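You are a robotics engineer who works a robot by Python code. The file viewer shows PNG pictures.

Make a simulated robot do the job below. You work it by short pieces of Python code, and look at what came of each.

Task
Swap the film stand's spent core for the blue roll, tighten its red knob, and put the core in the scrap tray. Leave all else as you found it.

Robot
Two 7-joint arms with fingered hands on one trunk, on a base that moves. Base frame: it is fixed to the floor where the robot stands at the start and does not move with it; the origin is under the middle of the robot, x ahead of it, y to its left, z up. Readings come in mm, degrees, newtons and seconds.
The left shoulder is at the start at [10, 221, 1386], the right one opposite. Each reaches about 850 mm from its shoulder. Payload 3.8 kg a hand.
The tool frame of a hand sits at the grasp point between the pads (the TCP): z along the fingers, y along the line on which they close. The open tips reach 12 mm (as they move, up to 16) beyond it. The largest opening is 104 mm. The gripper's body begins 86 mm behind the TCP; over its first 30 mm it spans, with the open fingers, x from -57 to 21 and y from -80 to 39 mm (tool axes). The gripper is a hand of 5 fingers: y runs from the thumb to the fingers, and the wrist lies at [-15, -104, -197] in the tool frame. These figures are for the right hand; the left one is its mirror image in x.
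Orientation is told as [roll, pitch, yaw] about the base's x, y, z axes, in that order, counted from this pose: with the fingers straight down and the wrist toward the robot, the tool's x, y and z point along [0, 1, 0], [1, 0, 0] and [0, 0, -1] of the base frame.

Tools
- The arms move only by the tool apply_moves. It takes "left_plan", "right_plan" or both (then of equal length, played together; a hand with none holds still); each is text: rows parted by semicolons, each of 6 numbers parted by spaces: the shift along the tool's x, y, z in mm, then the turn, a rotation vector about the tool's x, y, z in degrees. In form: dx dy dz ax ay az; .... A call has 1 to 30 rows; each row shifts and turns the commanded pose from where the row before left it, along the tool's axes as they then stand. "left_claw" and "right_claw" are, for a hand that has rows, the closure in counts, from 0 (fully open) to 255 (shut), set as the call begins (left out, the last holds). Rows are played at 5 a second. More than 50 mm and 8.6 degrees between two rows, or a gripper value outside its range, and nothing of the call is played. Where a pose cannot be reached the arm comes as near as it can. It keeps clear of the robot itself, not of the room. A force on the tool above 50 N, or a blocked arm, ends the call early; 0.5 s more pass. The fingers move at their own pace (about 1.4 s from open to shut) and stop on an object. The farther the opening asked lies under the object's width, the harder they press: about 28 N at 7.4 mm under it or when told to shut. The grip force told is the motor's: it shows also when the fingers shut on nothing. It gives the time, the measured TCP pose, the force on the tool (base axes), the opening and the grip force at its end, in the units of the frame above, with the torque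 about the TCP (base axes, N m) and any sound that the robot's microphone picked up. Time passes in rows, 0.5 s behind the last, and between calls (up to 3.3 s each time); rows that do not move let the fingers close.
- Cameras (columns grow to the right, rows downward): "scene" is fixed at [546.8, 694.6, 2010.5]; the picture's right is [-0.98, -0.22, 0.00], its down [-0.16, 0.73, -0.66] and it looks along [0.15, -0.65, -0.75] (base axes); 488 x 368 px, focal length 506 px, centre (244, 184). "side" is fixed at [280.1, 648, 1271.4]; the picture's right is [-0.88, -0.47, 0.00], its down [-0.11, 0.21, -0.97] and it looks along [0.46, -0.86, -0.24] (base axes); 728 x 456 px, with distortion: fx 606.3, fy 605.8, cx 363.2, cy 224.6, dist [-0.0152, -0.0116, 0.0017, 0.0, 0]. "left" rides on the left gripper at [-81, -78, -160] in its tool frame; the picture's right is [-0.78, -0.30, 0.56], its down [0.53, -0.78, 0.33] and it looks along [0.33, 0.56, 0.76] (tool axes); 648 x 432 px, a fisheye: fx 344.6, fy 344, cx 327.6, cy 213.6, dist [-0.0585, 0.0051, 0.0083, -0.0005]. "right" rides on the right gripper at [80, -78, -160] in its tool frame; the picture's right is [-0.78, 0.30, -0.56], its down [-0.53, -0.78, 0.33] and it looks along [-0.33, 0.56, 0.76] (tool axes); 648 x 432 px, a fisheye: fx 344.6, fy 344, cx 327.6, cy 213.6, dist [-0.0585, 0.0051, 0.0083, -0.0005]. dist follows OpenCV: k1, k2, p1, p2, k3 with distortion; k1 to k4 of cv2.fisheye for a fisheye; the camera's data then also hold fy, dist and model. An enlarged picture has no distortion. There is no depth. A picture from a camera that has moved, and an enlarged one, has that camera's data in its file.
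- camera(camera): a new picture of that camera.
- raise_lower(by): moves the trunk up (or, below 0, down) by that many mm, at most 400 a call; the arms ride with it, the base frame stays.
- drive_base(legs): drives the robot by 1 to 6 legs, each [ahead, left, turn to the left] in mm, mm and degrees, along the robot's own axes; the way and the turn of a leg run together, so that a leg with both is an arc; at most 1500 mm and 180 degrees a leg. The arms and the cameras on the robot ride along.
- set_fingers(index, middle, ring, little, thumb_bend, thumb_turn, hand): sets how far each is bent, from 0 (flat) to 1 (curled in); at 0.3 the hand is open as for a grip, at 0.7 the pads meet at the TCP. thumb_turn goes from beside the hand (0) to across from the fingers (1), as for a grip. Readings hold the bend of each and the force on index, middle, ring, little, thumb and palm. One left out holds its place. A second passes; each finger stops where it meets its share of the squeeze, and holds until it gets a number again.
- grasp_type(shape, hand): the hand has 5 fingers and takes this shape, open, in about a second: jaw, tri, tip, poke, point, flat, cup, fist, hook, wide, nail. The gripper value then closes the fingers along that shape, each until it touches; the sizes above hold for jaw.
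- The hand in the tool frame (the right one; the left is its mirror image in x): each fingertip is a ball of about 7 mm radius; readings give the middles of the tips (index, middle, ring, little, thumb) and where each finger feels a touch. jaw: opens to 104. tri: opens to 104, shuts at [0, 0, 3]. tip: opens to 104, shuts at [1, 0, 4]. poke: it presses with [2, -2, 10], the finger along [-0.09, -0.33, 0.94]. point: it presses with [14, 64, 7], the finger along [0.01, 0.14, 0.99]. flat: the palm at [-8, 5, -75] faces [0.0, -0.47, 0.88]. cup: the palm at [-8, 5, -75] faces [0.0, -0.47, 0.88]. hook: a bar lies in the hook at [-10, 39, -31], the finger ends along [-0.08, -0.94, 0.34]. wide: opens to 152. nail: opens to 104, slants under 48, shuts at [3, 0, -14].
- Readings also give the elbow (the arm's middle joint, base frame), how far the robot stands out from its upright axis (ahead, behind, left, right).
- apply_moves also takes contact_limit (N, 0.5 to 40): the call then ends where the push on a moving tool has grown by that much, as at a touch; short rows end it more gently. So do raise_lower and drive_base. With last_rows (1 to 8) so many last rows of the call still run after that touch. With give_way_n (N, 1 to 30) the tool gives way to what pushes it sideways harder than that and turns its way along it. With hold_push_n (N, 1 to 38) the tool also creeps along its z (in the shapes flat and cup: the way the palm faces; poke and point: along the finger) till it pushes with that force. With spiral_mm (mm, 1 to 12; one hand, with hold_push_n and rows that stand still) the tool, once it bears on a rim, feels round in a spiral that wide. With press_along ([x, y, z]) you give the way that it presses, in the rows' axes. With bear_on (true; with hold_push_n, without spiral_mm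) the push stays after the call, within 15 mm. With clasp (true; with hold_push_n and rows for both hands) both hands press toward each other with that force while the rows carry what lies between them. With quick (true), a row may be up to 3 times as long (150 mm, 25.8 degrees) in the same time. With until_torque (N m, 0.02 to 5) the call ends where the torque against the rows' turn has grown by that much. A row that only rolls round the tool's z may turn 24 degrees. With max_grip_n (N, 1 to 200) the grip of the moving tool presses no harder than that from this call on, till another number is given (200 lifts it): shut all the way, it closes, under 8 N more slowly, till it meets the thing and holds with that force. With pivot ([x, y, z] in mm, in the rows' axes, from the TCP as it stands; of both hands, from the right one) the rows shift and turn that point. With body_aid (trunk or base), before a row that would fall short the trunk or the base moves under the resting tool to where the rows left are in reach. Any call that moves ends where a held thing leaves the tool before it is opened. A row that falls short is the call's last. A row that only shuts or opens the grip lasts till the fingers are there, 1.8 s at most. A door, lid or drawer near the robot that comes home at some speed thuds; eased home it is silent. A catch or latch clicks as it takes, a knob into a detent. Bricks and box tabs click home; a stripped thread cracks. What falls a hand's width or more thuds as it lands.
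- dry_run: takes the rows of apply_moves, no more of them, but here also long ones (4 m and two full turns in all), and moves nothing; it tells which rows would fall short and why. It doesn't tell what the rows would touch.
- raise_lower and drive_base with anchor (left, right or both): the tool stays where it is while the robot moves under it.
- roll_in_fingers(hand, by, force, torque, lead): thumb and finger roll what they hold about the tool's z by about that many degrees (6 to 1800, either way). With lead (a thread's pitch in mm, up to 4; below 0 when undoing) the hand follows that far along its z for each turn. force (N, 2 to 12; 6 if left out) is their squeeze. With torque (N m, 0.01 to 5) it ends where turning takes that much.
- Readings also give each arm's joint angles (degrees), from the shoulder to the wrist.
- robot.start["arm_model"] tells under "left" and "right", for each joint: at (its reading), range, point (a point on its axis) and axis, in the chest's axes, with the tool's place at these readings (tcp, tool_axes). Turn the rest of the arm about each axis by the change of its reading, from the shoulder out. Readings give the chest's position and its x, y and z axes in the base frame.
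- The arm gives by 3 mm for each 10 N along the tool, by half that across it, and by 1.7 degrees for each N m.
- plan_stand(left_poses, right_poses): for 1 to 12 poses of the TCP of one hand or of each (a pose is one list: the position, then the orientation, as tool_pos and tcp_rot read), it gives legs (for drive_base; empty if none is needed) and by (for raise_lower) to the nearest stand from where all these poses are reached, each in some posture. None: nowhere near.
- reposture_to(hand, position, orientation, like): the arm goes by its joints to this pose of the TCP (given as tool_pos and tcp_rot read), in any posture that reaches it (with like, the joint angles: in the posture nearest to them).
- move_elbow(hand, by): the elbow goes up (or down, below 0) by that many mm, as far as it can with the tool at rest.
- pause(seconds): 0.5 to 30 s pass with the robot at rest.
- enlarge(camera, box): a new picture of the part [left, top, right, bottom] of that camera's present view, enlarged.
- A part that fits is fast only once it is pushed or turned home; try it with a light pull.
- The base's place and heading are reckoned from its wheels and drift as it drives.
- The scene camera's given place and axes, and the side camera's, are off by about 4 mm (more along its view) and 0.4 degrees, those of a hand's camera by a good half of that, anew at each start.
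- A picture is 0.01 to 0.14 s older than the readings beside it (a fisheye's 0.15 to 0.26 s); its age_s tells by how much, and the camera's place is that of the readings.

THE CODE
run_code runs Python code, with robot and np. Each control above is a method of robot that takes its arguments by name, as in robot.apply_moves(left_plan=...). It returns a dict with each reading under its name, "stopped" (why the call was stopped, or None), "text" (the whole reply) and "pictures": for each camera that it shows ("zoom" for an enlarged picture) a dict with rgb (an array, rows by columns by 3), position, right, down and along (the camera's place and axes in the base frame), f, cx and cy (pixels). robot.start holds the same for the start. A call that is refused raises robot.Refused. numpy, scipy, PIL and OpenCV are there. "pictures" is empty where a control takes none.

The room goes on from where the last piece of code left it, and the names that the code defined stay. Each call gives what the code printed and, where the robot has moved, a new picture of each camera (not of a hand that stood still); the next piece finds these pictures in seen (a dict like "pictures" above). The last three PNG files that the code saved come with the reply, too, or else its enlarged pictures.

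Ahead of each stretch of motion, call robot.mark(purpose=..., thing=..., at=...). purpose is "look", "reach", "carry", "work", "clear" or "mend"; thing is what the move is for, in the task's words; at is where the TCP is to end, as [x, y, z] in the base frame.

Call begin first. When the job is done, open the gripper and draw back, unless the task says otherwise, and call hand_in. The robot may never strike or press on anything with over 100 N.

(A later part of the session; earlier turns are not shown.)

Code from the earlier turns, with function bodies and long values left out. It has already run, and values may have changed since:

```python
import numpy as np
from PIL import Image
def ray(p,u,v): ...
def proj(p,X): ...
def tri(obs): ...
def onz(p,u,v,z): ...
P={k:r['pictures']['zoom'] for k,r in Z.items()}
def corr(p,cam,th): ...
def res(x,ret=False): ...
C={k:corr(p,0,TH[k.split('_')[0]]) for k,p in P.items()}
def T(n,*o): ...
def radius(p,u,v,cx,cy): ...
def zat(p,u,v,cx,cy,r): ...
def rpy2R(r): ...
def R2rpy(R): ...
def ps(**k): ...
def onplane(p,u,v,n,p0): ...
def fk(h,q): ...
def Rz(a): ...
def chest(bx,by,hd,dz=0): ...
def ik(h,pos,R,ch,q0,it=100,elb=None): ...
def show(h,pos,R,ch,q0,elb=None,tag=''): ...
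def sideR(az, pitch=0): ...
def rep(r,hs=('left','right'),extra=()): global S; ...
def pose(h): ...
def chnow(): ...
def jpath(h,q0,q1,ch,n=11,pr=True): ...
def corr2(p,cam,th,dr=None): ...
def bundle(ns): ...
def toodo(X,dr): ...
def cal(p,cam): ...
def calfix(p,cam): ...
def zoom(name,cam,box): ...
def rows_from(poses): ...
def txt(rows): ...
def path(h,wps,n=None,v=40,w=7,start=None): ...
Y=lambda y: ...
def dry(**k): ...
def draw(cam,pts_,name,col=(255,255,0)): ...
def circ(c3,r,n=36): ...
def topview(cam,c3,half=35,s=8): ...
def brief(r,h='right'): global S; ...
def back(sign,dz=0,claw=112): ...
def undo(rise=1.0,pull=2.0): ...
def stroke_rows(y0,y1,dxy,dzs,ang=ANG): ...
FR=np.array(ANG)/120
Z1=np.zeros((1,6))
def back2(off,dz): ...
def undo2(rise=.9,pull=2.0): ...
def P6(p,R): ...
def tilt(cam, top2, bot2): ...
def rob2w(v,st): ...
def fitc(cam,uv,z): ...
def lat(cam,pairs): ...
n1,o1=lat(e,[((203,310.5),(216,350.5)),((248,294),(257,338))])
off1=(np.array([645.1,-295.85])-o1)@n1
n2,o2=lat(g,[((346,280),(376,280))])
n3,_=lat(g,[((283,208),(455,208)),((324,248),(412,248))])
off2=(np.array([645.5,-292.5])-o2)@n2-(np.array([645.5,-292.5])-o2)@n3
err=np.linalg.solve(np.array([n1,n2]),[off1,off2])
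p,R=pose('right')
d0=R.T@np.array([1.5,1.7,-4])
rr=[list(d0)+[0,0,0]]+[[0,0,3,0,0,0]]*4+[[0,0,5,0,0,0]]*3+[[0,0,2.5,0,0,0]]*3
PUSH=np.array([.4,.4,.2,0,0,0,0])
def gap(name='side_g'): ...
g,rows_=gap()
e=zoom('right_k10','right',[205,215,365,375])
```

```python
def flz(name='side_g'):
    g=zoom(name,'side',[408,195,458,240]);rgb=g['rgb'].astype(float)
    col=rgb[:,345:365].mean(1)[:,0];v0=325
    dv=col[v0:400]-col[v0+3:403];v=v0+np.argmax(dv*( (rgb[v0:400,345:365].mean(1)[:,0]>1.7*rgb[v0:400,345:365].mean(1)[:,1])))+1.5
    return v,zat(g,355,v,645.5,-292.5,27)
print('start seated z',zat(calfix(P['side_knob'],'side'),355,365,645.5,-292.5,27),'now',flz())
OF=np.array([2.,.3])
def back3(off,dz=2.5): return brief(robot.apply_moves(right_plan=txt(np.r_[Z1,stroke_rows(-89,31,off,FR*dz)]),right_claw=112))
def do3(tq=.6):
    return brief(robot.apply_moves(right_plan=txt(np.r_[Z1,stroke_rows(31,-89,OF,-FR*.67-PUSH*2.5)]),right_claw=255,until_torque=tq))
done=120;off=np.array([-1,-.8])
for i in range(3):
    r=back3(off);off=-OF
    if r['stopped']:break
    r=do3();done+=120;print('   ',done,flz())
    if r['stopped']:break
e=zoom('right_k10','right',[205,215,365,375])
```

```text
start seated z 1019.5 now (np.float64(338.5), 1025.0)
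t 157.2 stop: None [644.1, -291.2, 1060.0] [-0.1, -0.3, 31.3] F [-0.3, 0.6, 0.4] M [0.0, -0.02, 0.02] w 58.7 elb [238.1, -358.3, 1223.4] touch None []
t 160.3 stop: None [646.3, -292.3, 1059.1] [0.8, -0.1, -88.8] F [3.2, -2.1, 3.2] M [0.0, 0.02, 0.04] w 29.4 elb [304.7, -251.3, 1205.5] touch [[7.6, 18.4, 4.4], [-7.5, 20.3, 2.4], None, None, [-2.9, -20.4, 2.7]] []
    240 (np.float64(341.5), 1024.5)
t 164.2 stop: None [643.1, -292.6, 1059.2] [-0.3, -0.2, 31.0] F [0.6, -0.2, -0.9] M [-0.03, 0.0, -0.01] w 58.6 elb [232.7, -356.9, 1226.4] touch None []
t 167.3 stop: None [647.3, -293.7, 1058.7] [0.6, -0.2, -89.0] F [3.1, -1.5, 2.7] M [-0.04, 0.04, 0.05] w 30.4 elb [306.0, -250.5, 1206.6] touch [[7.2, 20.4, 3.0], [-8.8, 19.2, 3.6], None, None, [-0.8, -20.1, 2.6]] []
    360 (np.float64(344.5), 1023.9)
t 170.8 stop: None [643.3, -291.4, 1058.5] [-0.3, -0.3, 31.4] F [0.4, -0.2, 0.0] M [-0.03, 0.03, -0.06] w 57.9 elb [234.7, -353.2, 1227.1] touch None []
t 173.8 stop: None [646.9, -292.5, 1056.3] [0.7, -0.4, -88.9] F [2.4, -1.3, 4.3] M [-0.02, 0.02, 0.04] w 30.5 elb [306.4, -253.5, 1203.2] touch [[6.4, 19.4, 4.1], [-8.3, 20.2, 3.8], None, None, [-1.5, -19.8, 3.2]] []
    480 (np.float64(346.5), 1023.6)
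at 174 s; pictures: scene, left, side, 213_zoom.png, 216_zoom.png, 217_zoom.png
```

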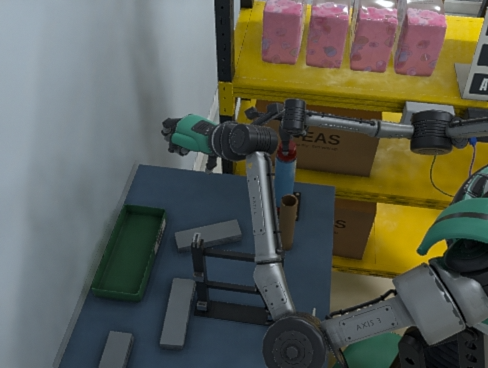

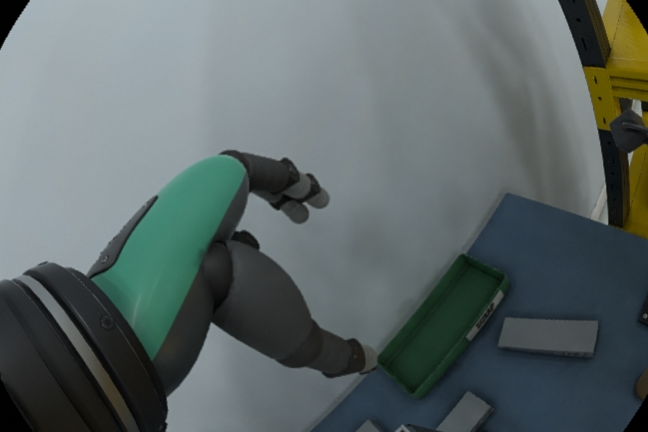

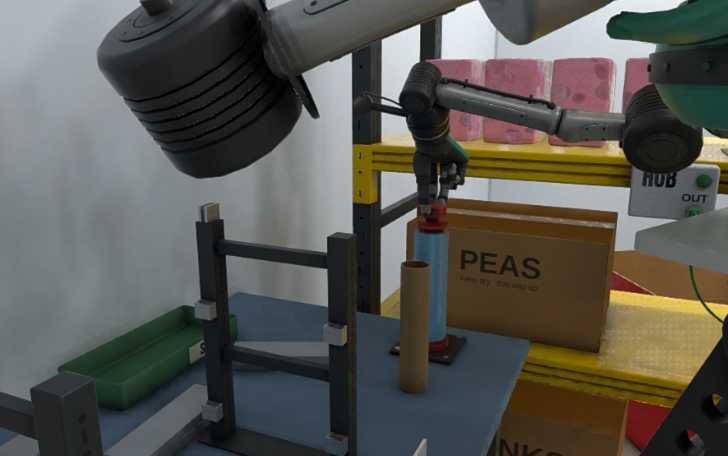

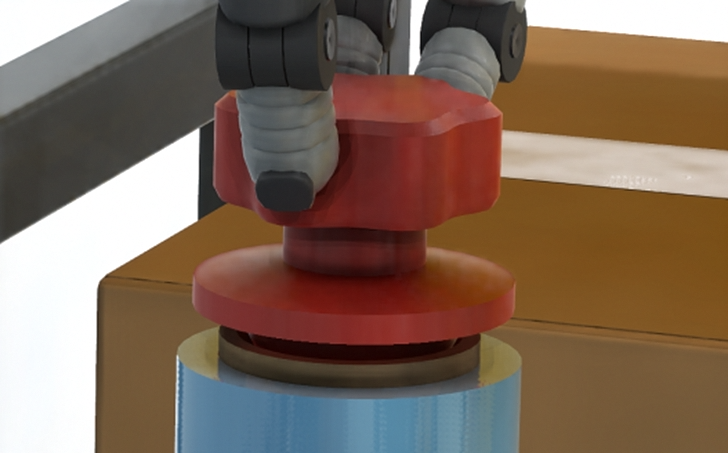

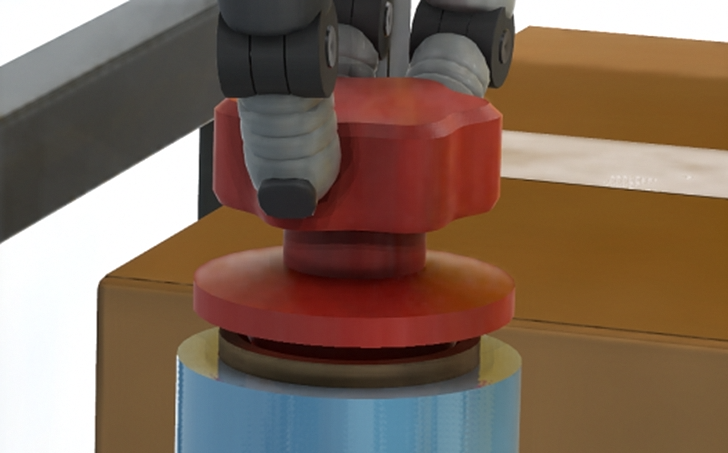

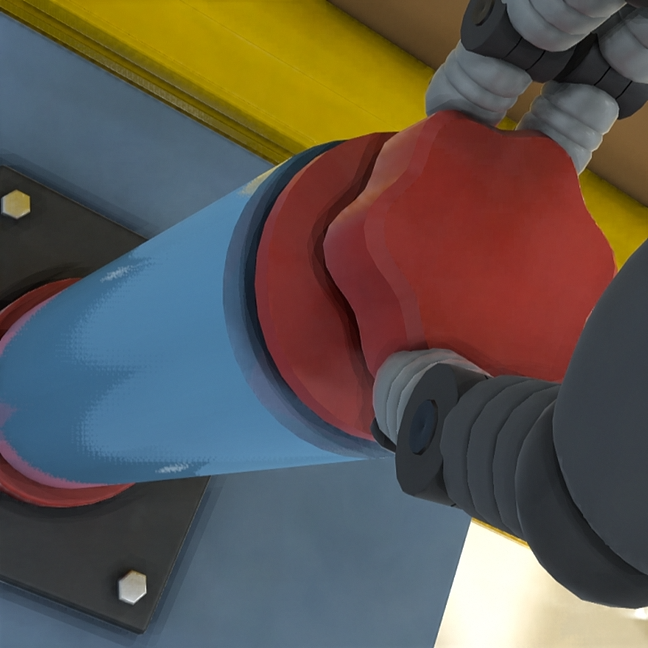

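```python
def do3(tq=.35):
    return brief(robot.apply_moves(right_plan=txt(np.r_[Z1,stroke_rows(31,-89,OF,-FR*.5-PUSH*2.0)]),right_claw=255,until_torque=tq))
dz=2.5
for i in range(8):
    r=back3(-OF,dz);dz=2.0
    if r['stopped']:break
    r=do3();done+=120;h=flz();print('   ',done,h,r['right_grip_force'])
    if r['stopped'] or h[1]<1019.9 or abs(r['right_moment'][2])>.2:break
e=zoom('right_k10','right',[205,215,365,375])
Image.fromarray(C['side_g']['rgb']).save('a.png');Image.fromarray(topview(e,[646,-292.5,1055.5],s=8)).save('b.png')
```

```text
t 177.5 stop: None [643.2, -291.9, 1057.3] [0.0, -0.3, 31.2] F [-0.7, -0.7, 0.2] M [0.04, 0.01, -0.01] w 58.5 elb [234.8, -357.0, 1225.9] touch None []
t 180.7 stop: None [647.1, -292.6, 1057.1] [0.4, -0.3, -89.1] F [2.4, -1.5, 2.1] M [0.01, 0.01, 0.01] w 30.4 elb [307.8, -253.3, 1209.7] touch [[5.7, 20.3, 4.3], [-8.6, 19.8, 3.9], None, None, [-1.2, -20.4, 2.2]] []
    600 (np.float64(349.5), 1023.1) 27.7
t 183.9 stop: None [643.7, -291.5, 1057.3] [-0.1, -0.2, 31.4] F [0.0, 0.3, -0.1] M [0.0, 0.0, -0.02] w 58.4 elb [232.3, -360.4, 1225.0] touch None []
t 187.1 stop: None [647.3, -292.2, 1057.0] [0.5, -0.3, -89.3] F [0.9, -2.2, 1.5] M [0.0, 0.01, 0.04] w 30.4 elb [311.4, -252.5, 1208.1] touch [[7.2, 20.5, 3.6], [-6.7, 19.7, 3.7], None, None, [-1.0, -20.1, 3.3]] []
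    720 (np.float64(353.5), 1022.4) 27.8
t 190.3 stop: None [645.2, -290.6, 1058.0] [0.0, -0.3, 31.1] F [0.2, -0.2, -1.5] M [0.01, 0.02, 0.0] w 57.9 elb [232.4, -359.8, 1229.8] touch None []
t 193.3 stop: None [646.7, -292.9, 1057.2] [0.6, -0.1, -89.0] F [0.9, -3.5, 3.8] M [-0.06, -0.03, 0.06] w 30.5 elb [309.1, -257.8, 1212.1] touch [[5.7, 20.8, 3.9], [-9.6, 19.2, 4.0], None, None, [-0.7, -21.1, 3.0]] []
    840 (np.float64(355.5), 1022.1) 27.5
t 196.8 stop: None [644.0, -292.2, 1056.0] [-0.3, -0.2, 31.1] F [-0.3, -0.7, 0.1] M [0.01, -0.01, -0.01] w 58.6 elb [232.5, -362.5, 1229.4] touch None []
t 199.8 stop: None [645.6, -293.8, 1056.0] [0.5, -0.3, -89.0] F [0.7, -2.7, 2.8] M [0.01, 0.02, 0.04] w 29.8 elb [307.6, -257.6, 1214.8] touch [[5.0, 19.2, 4.2], [-9.6, 17.7, 4.0], None, None, [-1.4, -21.2, 3.3]] []
    960 (np.float64(358.5), 1021.6) 27.3
t 202.8 stop: None [644.7, -291.4, 1057.8] [-0.2, 0.0, 31.3] F [0.2, 0.6, 0.0] M [-0.03, 0.03, -0.03] w 57.9 elb [235.7, -361.1, 1235.1] touch None []
t 205.7 stop: None [644.4, -294.5, 1055.5] [0.4, -0.3, -88.8] F [-2.2, -2.5, 3.0] M [0.04, 0.02, 0.01] w 30.8 elb [309.3, -261.2, 1209.0] touch [[8.5, 19.3, 3.5], [-7.6, 19.0, 3.8], None, None, [-0.9, -21.9, 3.4]] []
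    1080 (np.float64(361.5), 1021.1) 27.8
t 209.4 stop: None [644.3, -290.8, 1056.4] [-0.3, -0.2, 31.0] F [-0.2, 0.0, 0.0] M [-0.03, -0.01, 0.0] w 57.3 elb [235.0, -361.5, 1231.7] touch None []
t 212.6 stop: None [645.9, -293.7, 1055.9] [0.6, -0.3, -89.1] F [-2.2, -4.4, 2.5] M [-0.06, 0.01, 0.04] w 30.0 elb [308.5, -261.9, 1212.6] touch [[7.8, 18.4, 3.7], [-9.3, 20.2, 4.6], None, None, [-0.9, -21.0, 3.0]] []
    1200 (np.float64(364.5), 1020.6) 28.1
t 217.0 stop: None [644.7, -293.0, 1055.0] [-0.1, -0.4, 31.2] F [-1.2, 0.4, -0.8] M [0.01, 0.01, 0.03] w 57.9 elb [234.1, -361.7, 1237.2] touch None []
t 220.0 stop: None [646.3, -295.8, 1054.5] [0.4, -0.6, -89.2] F [-3.8, -5.4, 4.9] M [0.0, 0.03, 0.09] w 30.0 elb [308.5, -261.7, 1215.4] touch [[7.5, 17.3, 4.0], [-10.0, 18.4, 4.1], None, None, [-0.1, -22.1, 2.1]] []
    1320 (np.float64(367.5), 1020.1) 27.6
t 224.5 stop: None [644.0, -290.9, 1054.3] [-0.1, -0.4, 31.2] F [0.1, -0.5, 0.4] M [-0.04, 0.01, 0.01] w 58.2 elb [232.7, -365.2, 1235.8] touch None []
t 227.6 stop: None [646.9, -294.9, 1052.3] [0.6, -0.5, -89.2] F [-2.9, -1.3, 1.8] M [-0.04, 0.02, 0.05] w 30.5 elb [307.9, -257.8, 1212.2] touch [[7.4, 18.4, 3.7], [-10.4, 18.9, 4.4], None, None, [-2.0, -22.2, 3.1]] []
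    1440 (np.float64(370.5), 1019.5) 28.3
at 228 s; pictures: scene, right, left, side, a.png, b.png
```

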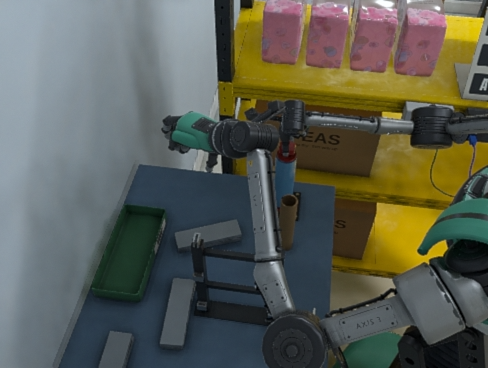

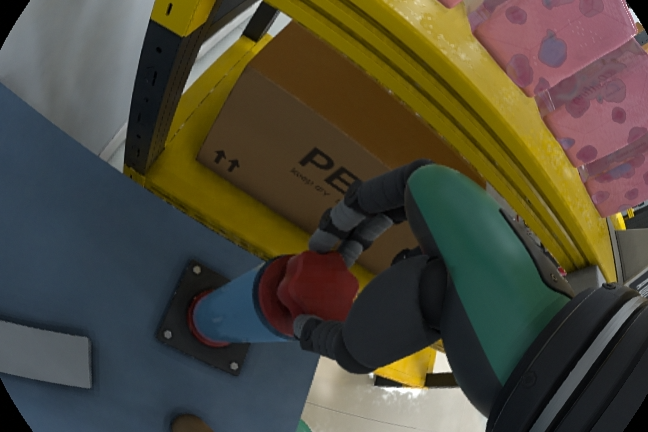

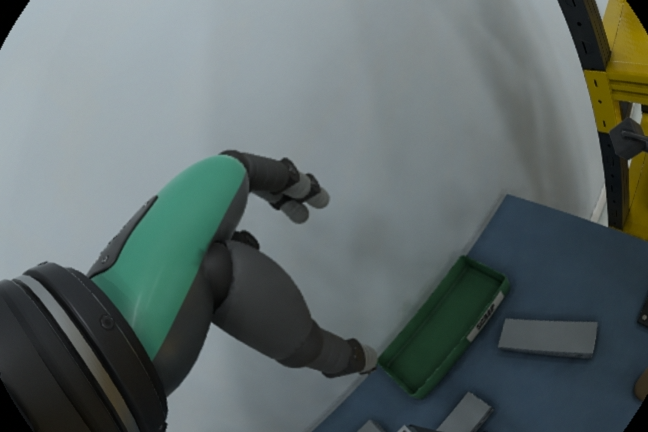

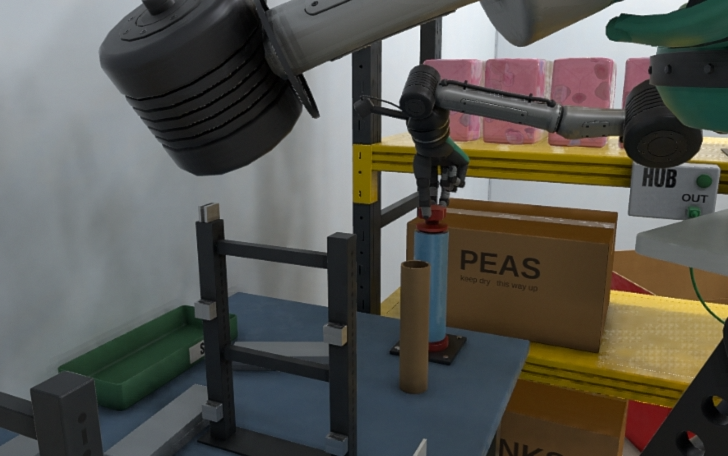

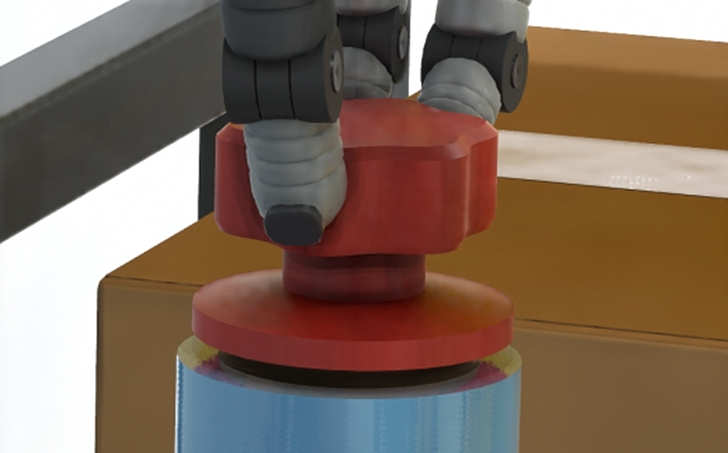

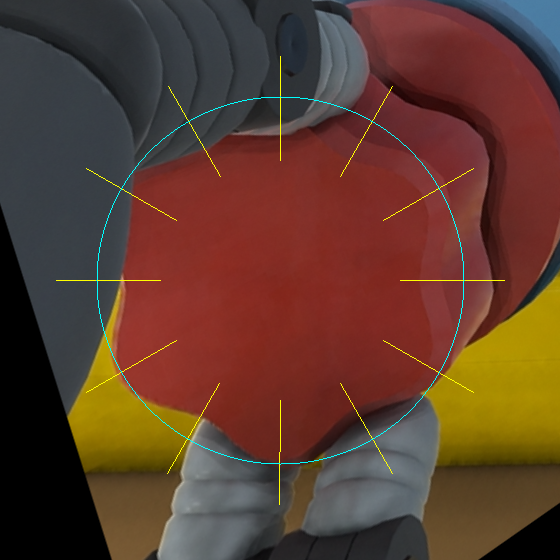

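```python
A91=[12,22,22,22,13];F91=np.array(A91)/91
r=brief(robot.apply_moves(right_plan=txt(np.r_[Z1,stroke_rows(-89,2,[-2.0,-.8],F91*1.5,A91)]),right_claw=112))
A=[6]*15;FA=np.array(A)/90
r=brief(robot.apply_moves(right_plan=txt(np.r_[Z1,stroke_rows(2,-88,[1,0],-FA*1.0,A)]),right_claw=255,until_torque=0.4))
print(flz(),r['right_grip_force'],r['right_fingertips'])
e=zoom('right_k10','right',[205,215,365,375])
Image.fromarray(C['side_g']['rgb']).save('a.png');Image.fromarray(topview(e,[645,-293,1055],s=8)).save('b.png');Image.fromarray(e['rgb']).save('c.png')
```

```text
t 230.4 stop: None [644.0, -291.2, 1053.5] [0.1, -0.2, 1.9] F [0.5, 0.0, 0.7] M [0.02, -0.02, 0.0] w 58.3 elb [216.0, -365.6, 1224.8] touch None []
t 234.8 stop: None [647.2, -293.8, 1052.4] [0.0, -0.1, -88.1] F [1.2, -3.6, 2.9] M [-0.06, 0.01, 0.07] w 29.2 elb [308.4, -261.7, 1212.9] touch [[7.2, 17.1, 2.9], [-6.6, 19.2, 4.2], None, None, [-2.2, -23.0, 3.2]] []
(np.float64(372.5), 1019.2) 28.4 [[9.7, 19.8, 4.0], [-8.9, 22.6, 3.5], [-25.4, -4.5, -66.0], [-37.7, -5.5, -69.4], [-0.6, -27.4, 3.2]]
at 235 s; pictures: scene, side, a.png, b.png, c.png
```

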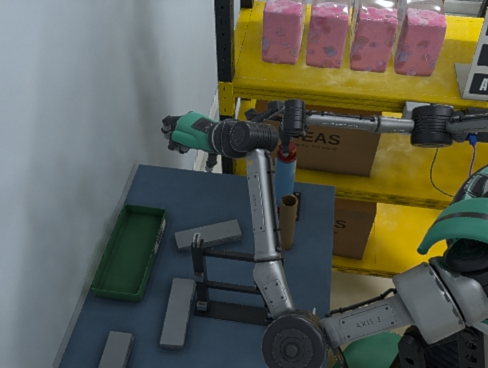

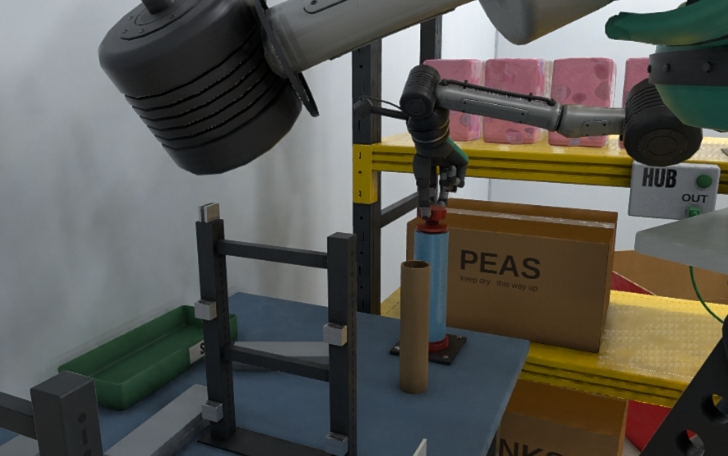

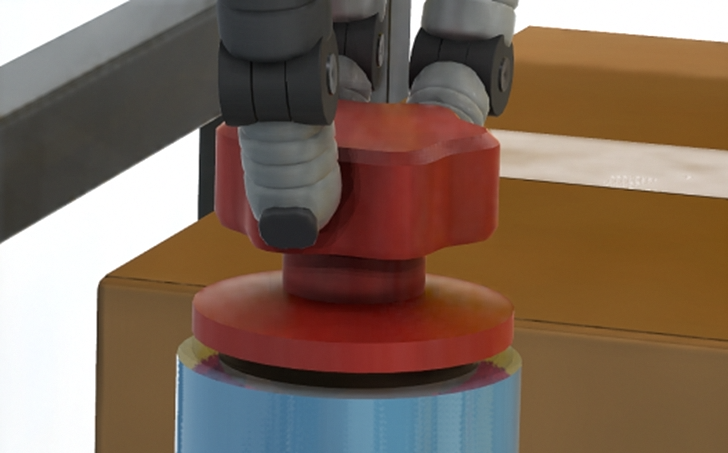

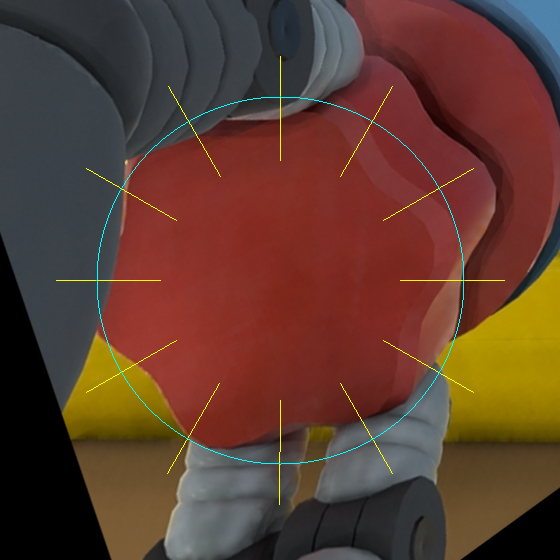

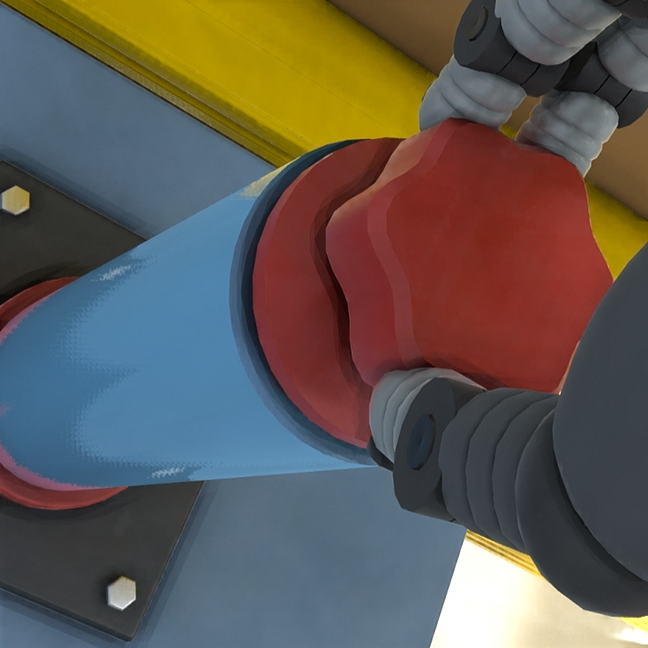

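```python
Ab=[12,22,24,24,22,16,8];Fb=np.array(Ab)/128
r=brief(robot.apply_moves(right_plan=txt(np.r_[Z1,stroke_rows(-88,40,[-1.8,-.8],Fb*.5,Ab)]),right_claw=112))
A=[8]*16;FA=np.array(A)/128
r=brief(robot.apply_moves(right_plan=txt(np.r_[Z1,stroke_rows(40,-88,[2,-.5],-FA*1.0,A)]),right_claw=255,until_torque=0.4))
print(flz(),r['right_grip_force'],r['right_fingertips'])
e=zoom('right_k10','right',[205,215,365,375])
Image.fromarray(C['side_g']['rgb']).save('a.png');Image.fromarray(topview(e,[645,-293,1055],s=8)).save('b.png');Image.fromarray(e['rgb']).save('c.png')
```

```text
t 239.1 stop: None [646.0, -293.8, 1053.2] [0.1, 0.0, 40.2] F [-0.3, 0.5, -0.2] M [-0.01, -0.05, -0.02] w 58.1 elb [247.1, -356.2, 1240.5] touch None []
t 242.2 stop: stopped in row 7 (right hand): the torque grew by the amount asked; the commanded pose is now the measured one [645.8, -294.2, 1053.0] [0.1, -0.3, -0.6] F [-0.8, 0.3, 1.4] M [0.04, -0.05, 0.45] w 28.3 elb [218.4, -366.0, 1224.6] touch [[7.3, 19.8, 4.8], [-7.1, 16.3, 3.9], None, None, [-2.9, -24.7, 2.8]] []
(np.float64(373.5), 1019.0) 27.5 [[9.9, 21.6, 4.2], [-9.0, 20.9, 3.7], [-24.9, -5.2, -65.1], [-36.7, -5.0, -69.7], [-3.9, -28.2, 2.8]]
at 242 s; pictures: scene, right, side, a.png, b.png, c.png
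```

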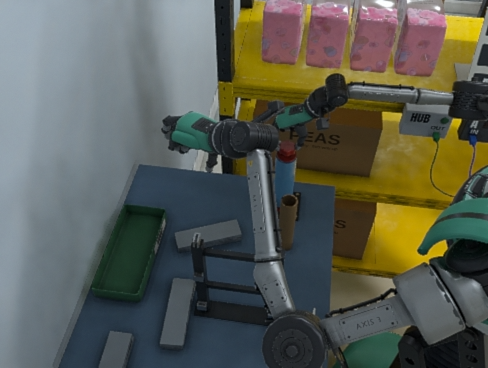

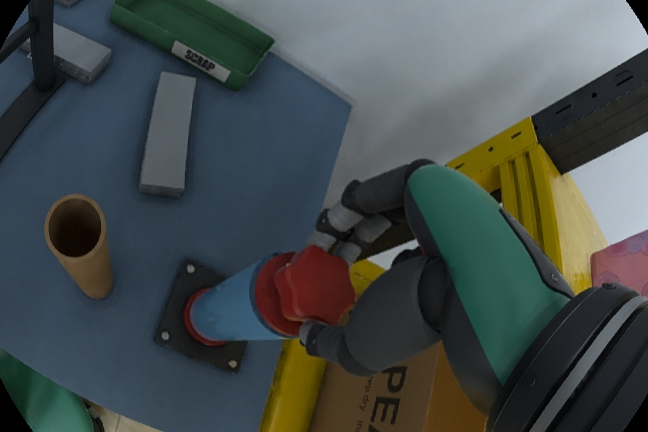

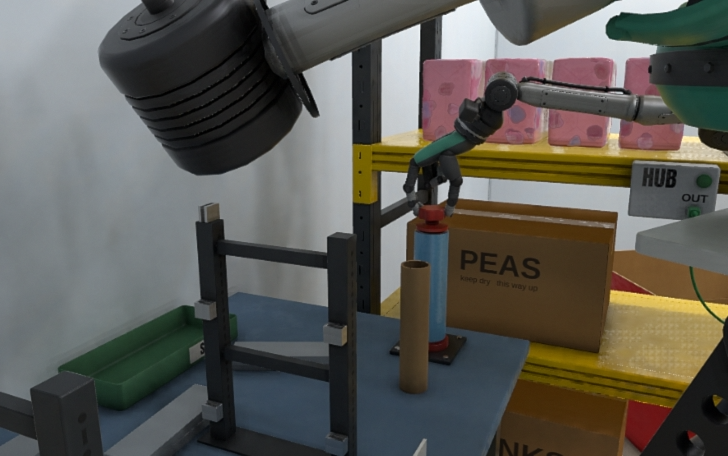

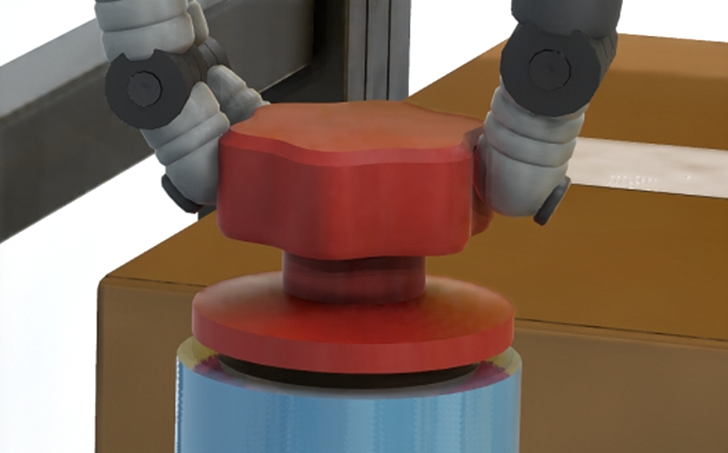

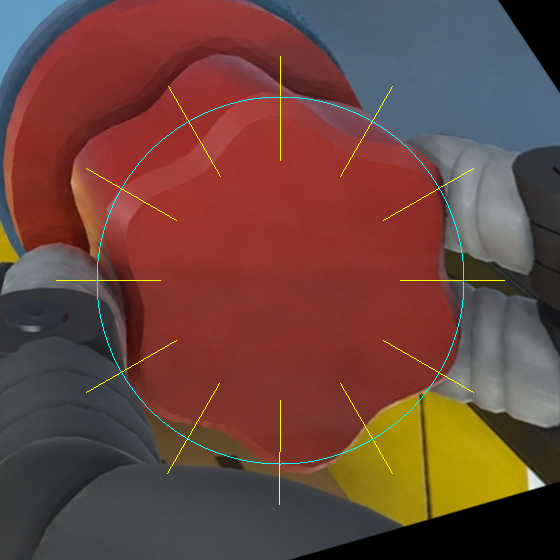

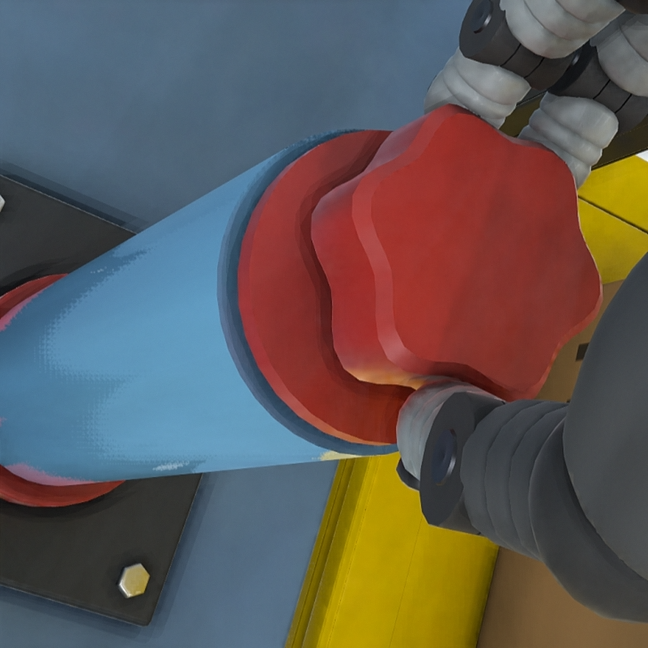

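```python
r=brief(robot.apply_moves(right_plan=txt([[0,0,0,0,0,2]]*7+[[0]*6]*2),until_torque=0.3))
print(flz(),r['right_grip_force'],r['right_fingertips'],r['right_finger forces']);print(r['text'][-400:])
e=zoom('right_k11','right',[205,215,365,375])
Image.fromarray(C['side_g']['rgb']).save('a.png');Image.fromarray(topview(e,[645,-293,1055],s=8)).save('b.png');Image.fromarray(e['rgb']).save('c.png')
```

```text
t 244.6 stop: None [647.2, -288.0, 1053.1] [0.3, -0.2, -14.9] F [0.5, 6.5, 0.0] M [-0.03, -0.05, 0.15] w 28.5 elb [221.5, -357.7, 1217.7] touch [[6.5, 18.1, 2.8], [-6.9, 19.1, 4.1], None, None, [2.5, -21.0, 2.9]] []
(np.float64(373.5), 1019.0) 27.8 [[8.7, 18.8, 2.8], [-8.2, 22.2, 4.2], [-24.9, -5.2, -65.1], [-36.7, -5.0, -69.7], [4.5, -24.7, 3.1]] [12.3, 17.7, 0.1, 0.1, 26.9, 0.0]
3, 90.6, 32.9, -67.3, 35.4]
right_elbow: [221.5, -357.7, 1217.7]
right joints allow a turn about the tool's z of: [110.0, -100.0]
trunk travel left (down, up): [-456.0, 0.0]
robot x, y, heading: [192.2, 53.4, -26.4]
stands out: [637.0, 360.0, 510.0, 431.0]
chest position: [163.2, 67.3, 1386.6]
chest axes: [[0.8956, -0.4449, -0.0002], [0.4449, 0.8956, -0.0012], [0.0007, 0.001, 1.0]]
stops so far: 1
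at 245 s; pictures: scene, right, side, a.png, b.png, c.png
```

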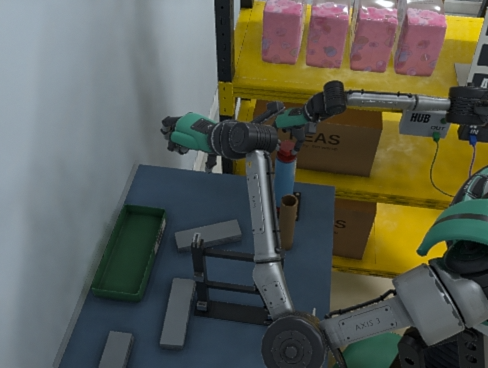

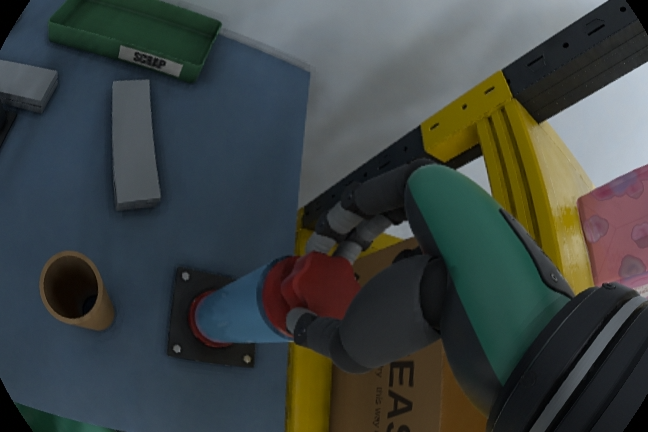

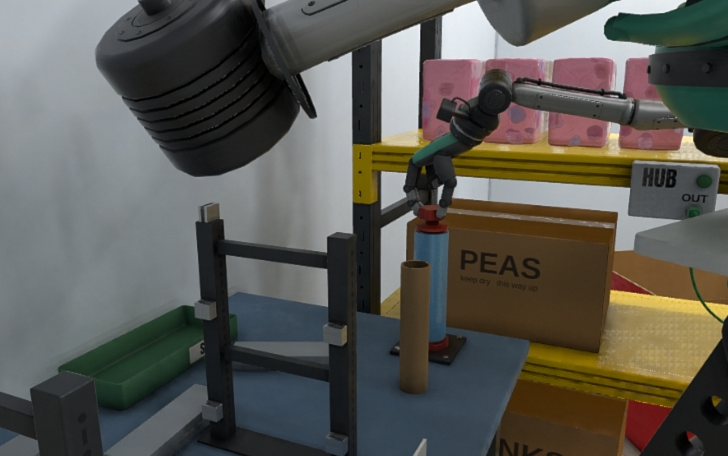

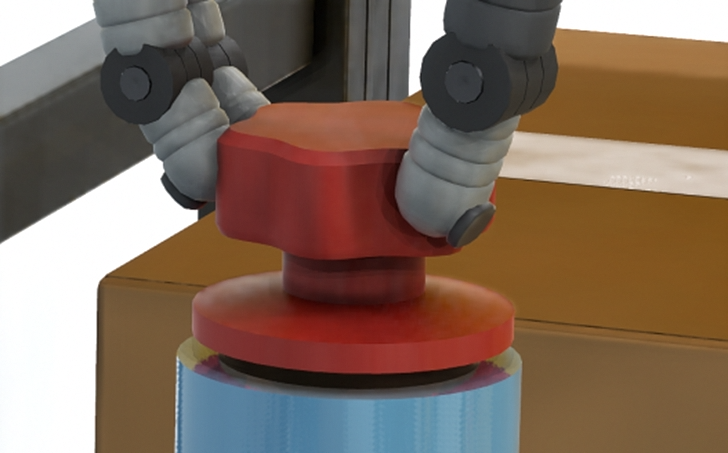

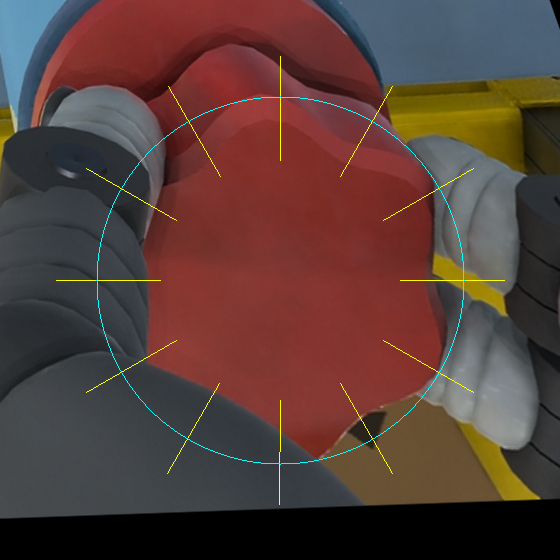

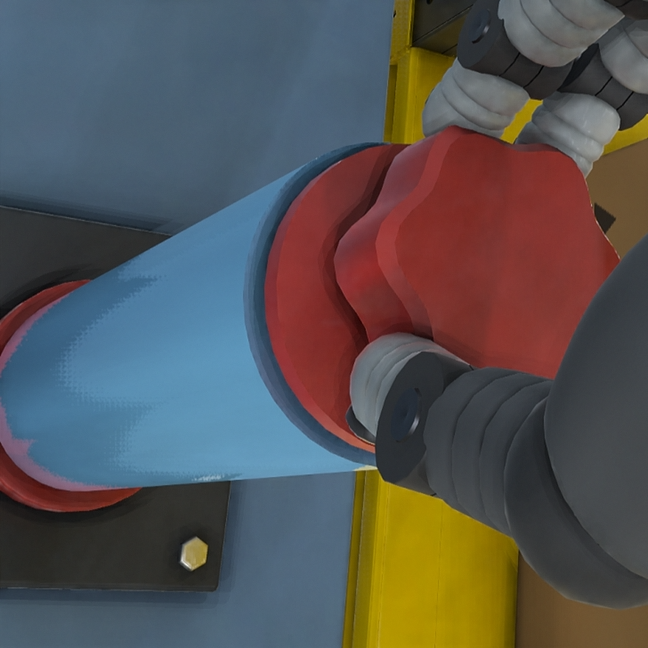

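```python
robot.mark(purpose='mend',thing='red knob',at=[646,-293.5,1052])
r=brief(robot.apply_moves(right_plan=txt(np.r_[Z1,stroke_rows(-14.7,6,[0,.3],[-.5,-.5],[10,10.7])]),right_claw=112))
robot.mark(purpose='work',thing='red knob',at=[646,-293.5,1052])
r=brief(robot.apply_moves(right_plan='0 0 0 0 0 0; 0 0 0 0 0 2.5; 0 0 0 0 0 2.5',right_claw=255));print(r['right_fingertips'][4])
last=r['right_moment'][2]
for i in range(5):
    r=brief(robot.apply_moves(right_plan='0 0 0 0 0 2'));m=r['right_moment'][2];print('   thumb',r['right_fingertips'][4],r['right_finger forces'])
    if r['stopped'] or m>0.72 or (m>.4 and m<last+0.03):break
    last=m
print(flz());e=zoom('right_k11','right',[205,215,365,375])
Image.fromarray(C['side_g']['rgb']).save('a.png');Image.fromarray(topview(e,[645,-293,1055],s=8)).save('b.png')
```

```text
t 247.6 stop: None [645.3, -293.0, 1051.0] [0.1, -0.1, 5.5] F [-0.6, 0.5, -0.5] M [0.01, 0.0, -0.02] w 58.0 elb [219.1, -366.8, 1230.2] touch None []
t 249.5 stop: None [646.3, -291.9, 1051.2] [0.2, -0.2, 0.5] F [2.4, 0.1, 0.2] M [-0.02, 0.01, 0.08] w 33.8 elb [216.4, -361.7, 1226.9] touch [[5.5, 16.7, 4.0], [-6.5, 18.0, 3.6], None, None, [-3.3, -25.9, 2.8]] []
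[0.6, -29.5, 3.0]
t 250.2 stop: None [646.2, -291.4, 1051.0] [0.3, -0.3, -1.3] F [2.2, 2.5, 0.2] M [-0.01, -0.01, 0.09] w 30.2 elb [216.5, -361.2, 1223.1] touch [[6.4, 16.1, 3.6], [-7.1, 17.7, 4.1], None, None, [-2.1, -25.3, 2.9]] []
   thumb [-0.7, -28.8, 3.0] [10.4, 12.4, 0.1, 0.0, 18.2, 0.0]
t 250.7 stop: None [646.4, -289.8, 1050.5] [0.3, -0.2, -3.2] F [2.0, 3.2, -0.2] M [-0.02, -0.03, 0.1] w 29.8 elb [217.5, -361.9, 1223.7] touch [[6.2, 16.1, 3.9], [-9.5, 17.5, 4.0], None, None, [-2.9, -23.2, 2.9]] []
   thumb [-0.1, -28.7, 3.5] [10.6, 12.6, 0.1, 0.0, 20.2, 0.0]
t 251.1 stop: None [646.6, -289.6, 1050.5] [0.0, -0.2, -5.0] F [1.0, 3.8, -0.5] M [0.0, -0.03, 0.19] w 29.9 elb [217.6, -362.4, 1219.4] touch [[7.0, 15.8, 4.0], [-9.0, 16.5, 4.1], None, None, [-2.7, -23.9, 2.8]] []
   thumb [-1.1, -27.7, 3.0] [10.7, 12.7, 0.0, 0.0, 20.5, 0.1]
t 251.6 stop: None [647.3, -289.5, 1050.9] [0.2, -0.2, -6.9] F [2.4, 4.3, -0.7] M [0.02, -0.04, 0.2] w 29.6 elb [217.1, -360.5, 1219.7] touch [[5.8, 15.3, 3.3], [-8.2, 15.8, 4.3], None, None, [-2.9, -23.6, 3.0]] []
   thumb [-2.5, -28.3, 2.8] [10.8, 13.1, 0.0, 0.0, 20.5, 0.1]
t 252.1 stop: None [647.4, -289.1, 1050.9] [0.3, -0.2, -8.9] F [3.4, 3.9, 0.3] M [0.0, -0.06, 0.26] w 29.1 elb [221.0, -361.0, 1217.9] touch [[6.4, 16.1, 3.2], [-9.1, 18.3, 4.1], None, None, [-3.2, -22.8, 2.7]] []
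   thumb [-2.5, -28.3, 2.8] [11.0, 14.4, 0.1, 0.1, 20.4, 0.1]
(np.float64(373.5), 1019.0)
at 252 s; pictures: scene, right, side, a.png, b.png
```

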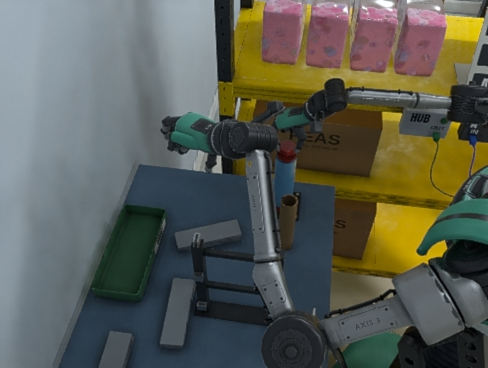

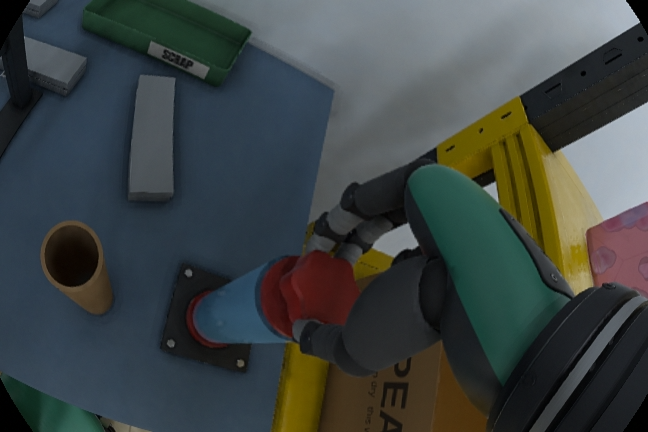

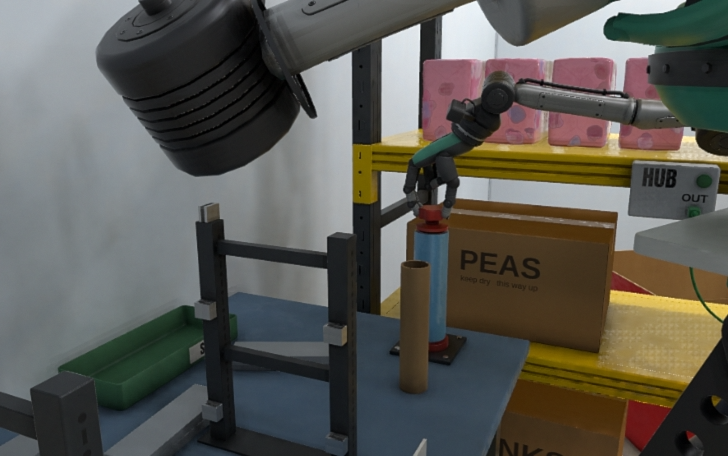

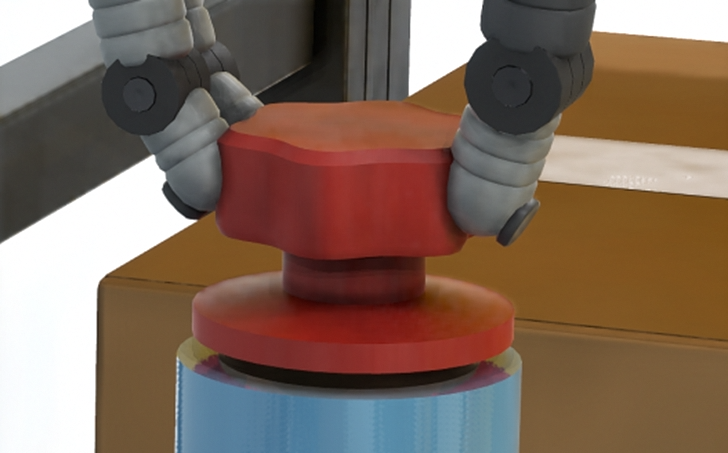

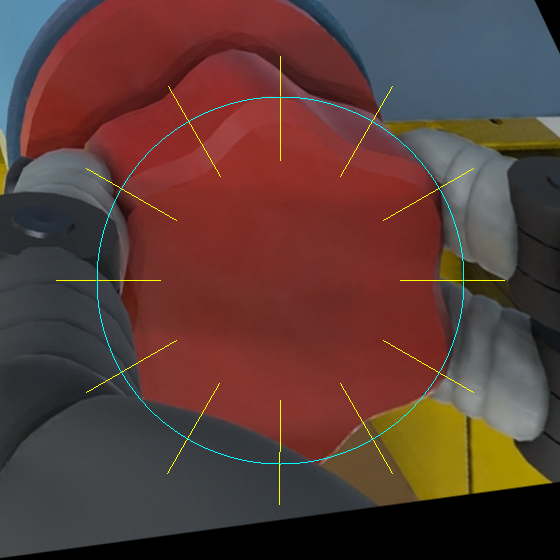

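```python
before=C['side_g']['rgb'].copy()
robot.mark(purpose='mend',thing='red knob',at=[645,-294.5,1052])
r=brief(robot.apply_moves(right_plan=txt(np.r_[Z1,stroke_rows(-9,13,[-.8,-1.2],[.3,.3],[11,11])]),right_claw=112))
robot.mark(purpose='work',thing='red knob',at=[645,-294.5,1052])
r=brief(robot.apply_moves(right_plan=txt([[0]*6]*6),right_claw=255));print(r['right_fingertips'],r['right_finger forces'],r['right_grip_force'])
A=[3]*6
r=brief(robot.apply_moves(right_plan=txt(stroke_rows(13,-5,[0,-5],np.zeros(6),A)),until_torque=0.62));print(r['right_fingertips'],r['right_finger forces'],r['right_grip_force'])
print(flz());e=zoom('right_k11','right',[205,215,365,375])
Image.fromarray(np.vstack([before[80:300],C['side_g']['rgb'][80:300]])).save('a.png');Image.fromarray(topview(e,[645,-293,1055],s=8)).save('b.png')
```

```text
t 255.0 stop: None [644.9, -293.1, 1051.8] [0.0, -0.2, 12.4] F [0.7, 0.5, -0.5] M [0.0, 0.01, 0.05] w 58.3 elb [217.8, -367.2, 1233.4] touch None []
t 258.1 stop: None [644.4, -293.5, 1051.3] [0.1, -0.2, 12.3] F [0.6, -1.7, -0.6] M [-0.01, 0.0, 0.07] w 31.4 elb [217.8, -367.2, 1233.4] touch [[8.2, 18.7, 3.8], [-8.2, 19.0, 4.3], None, None, [1.0, -22.2, 2.7]] []
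[[9.1, 22.5, 3.7], [-9.7, 23.1, 3.6], [-25.3, -4.8, -65.4], [-36.7, -6.3, -71.0], [-0.9, -26.1, 4.1]] [13.4, 10.2, 0.0, 0.0, 24.3, 0.1] 28.0
t 260.4 stop: stopped in row 6 (right hand): the torque grew by the amount asked; the commanded pose is now the measured one [643.8, -293.3, 1050.7] [0.2, -0.5, -2.8] F [-1.5, 1.2, 0.3] M [0.05, 0.02, 0.69] w 30.0 elb [212.9, -363.1, 1222.6] touch [[8.1, 20.5, 3.5], [-6.8, 18.7, 3.6], None, None, [-3.5, -22.3, 2.1]] []
[[9.1, 23.1, 3.7], [-9.6, 22.6, 3.9], [-24.5, -4.0, -66.6], [-37.4, -5.0, -71.3], [-5.1, -26.3, 1.5]] [21.4, 9.9, 0.0, 0.0, 31.2, 0.0] 28.5
(np.float64(373.5), 1019.0)
at 260 s; pictures: scene, right, side, a.png, b.png
```

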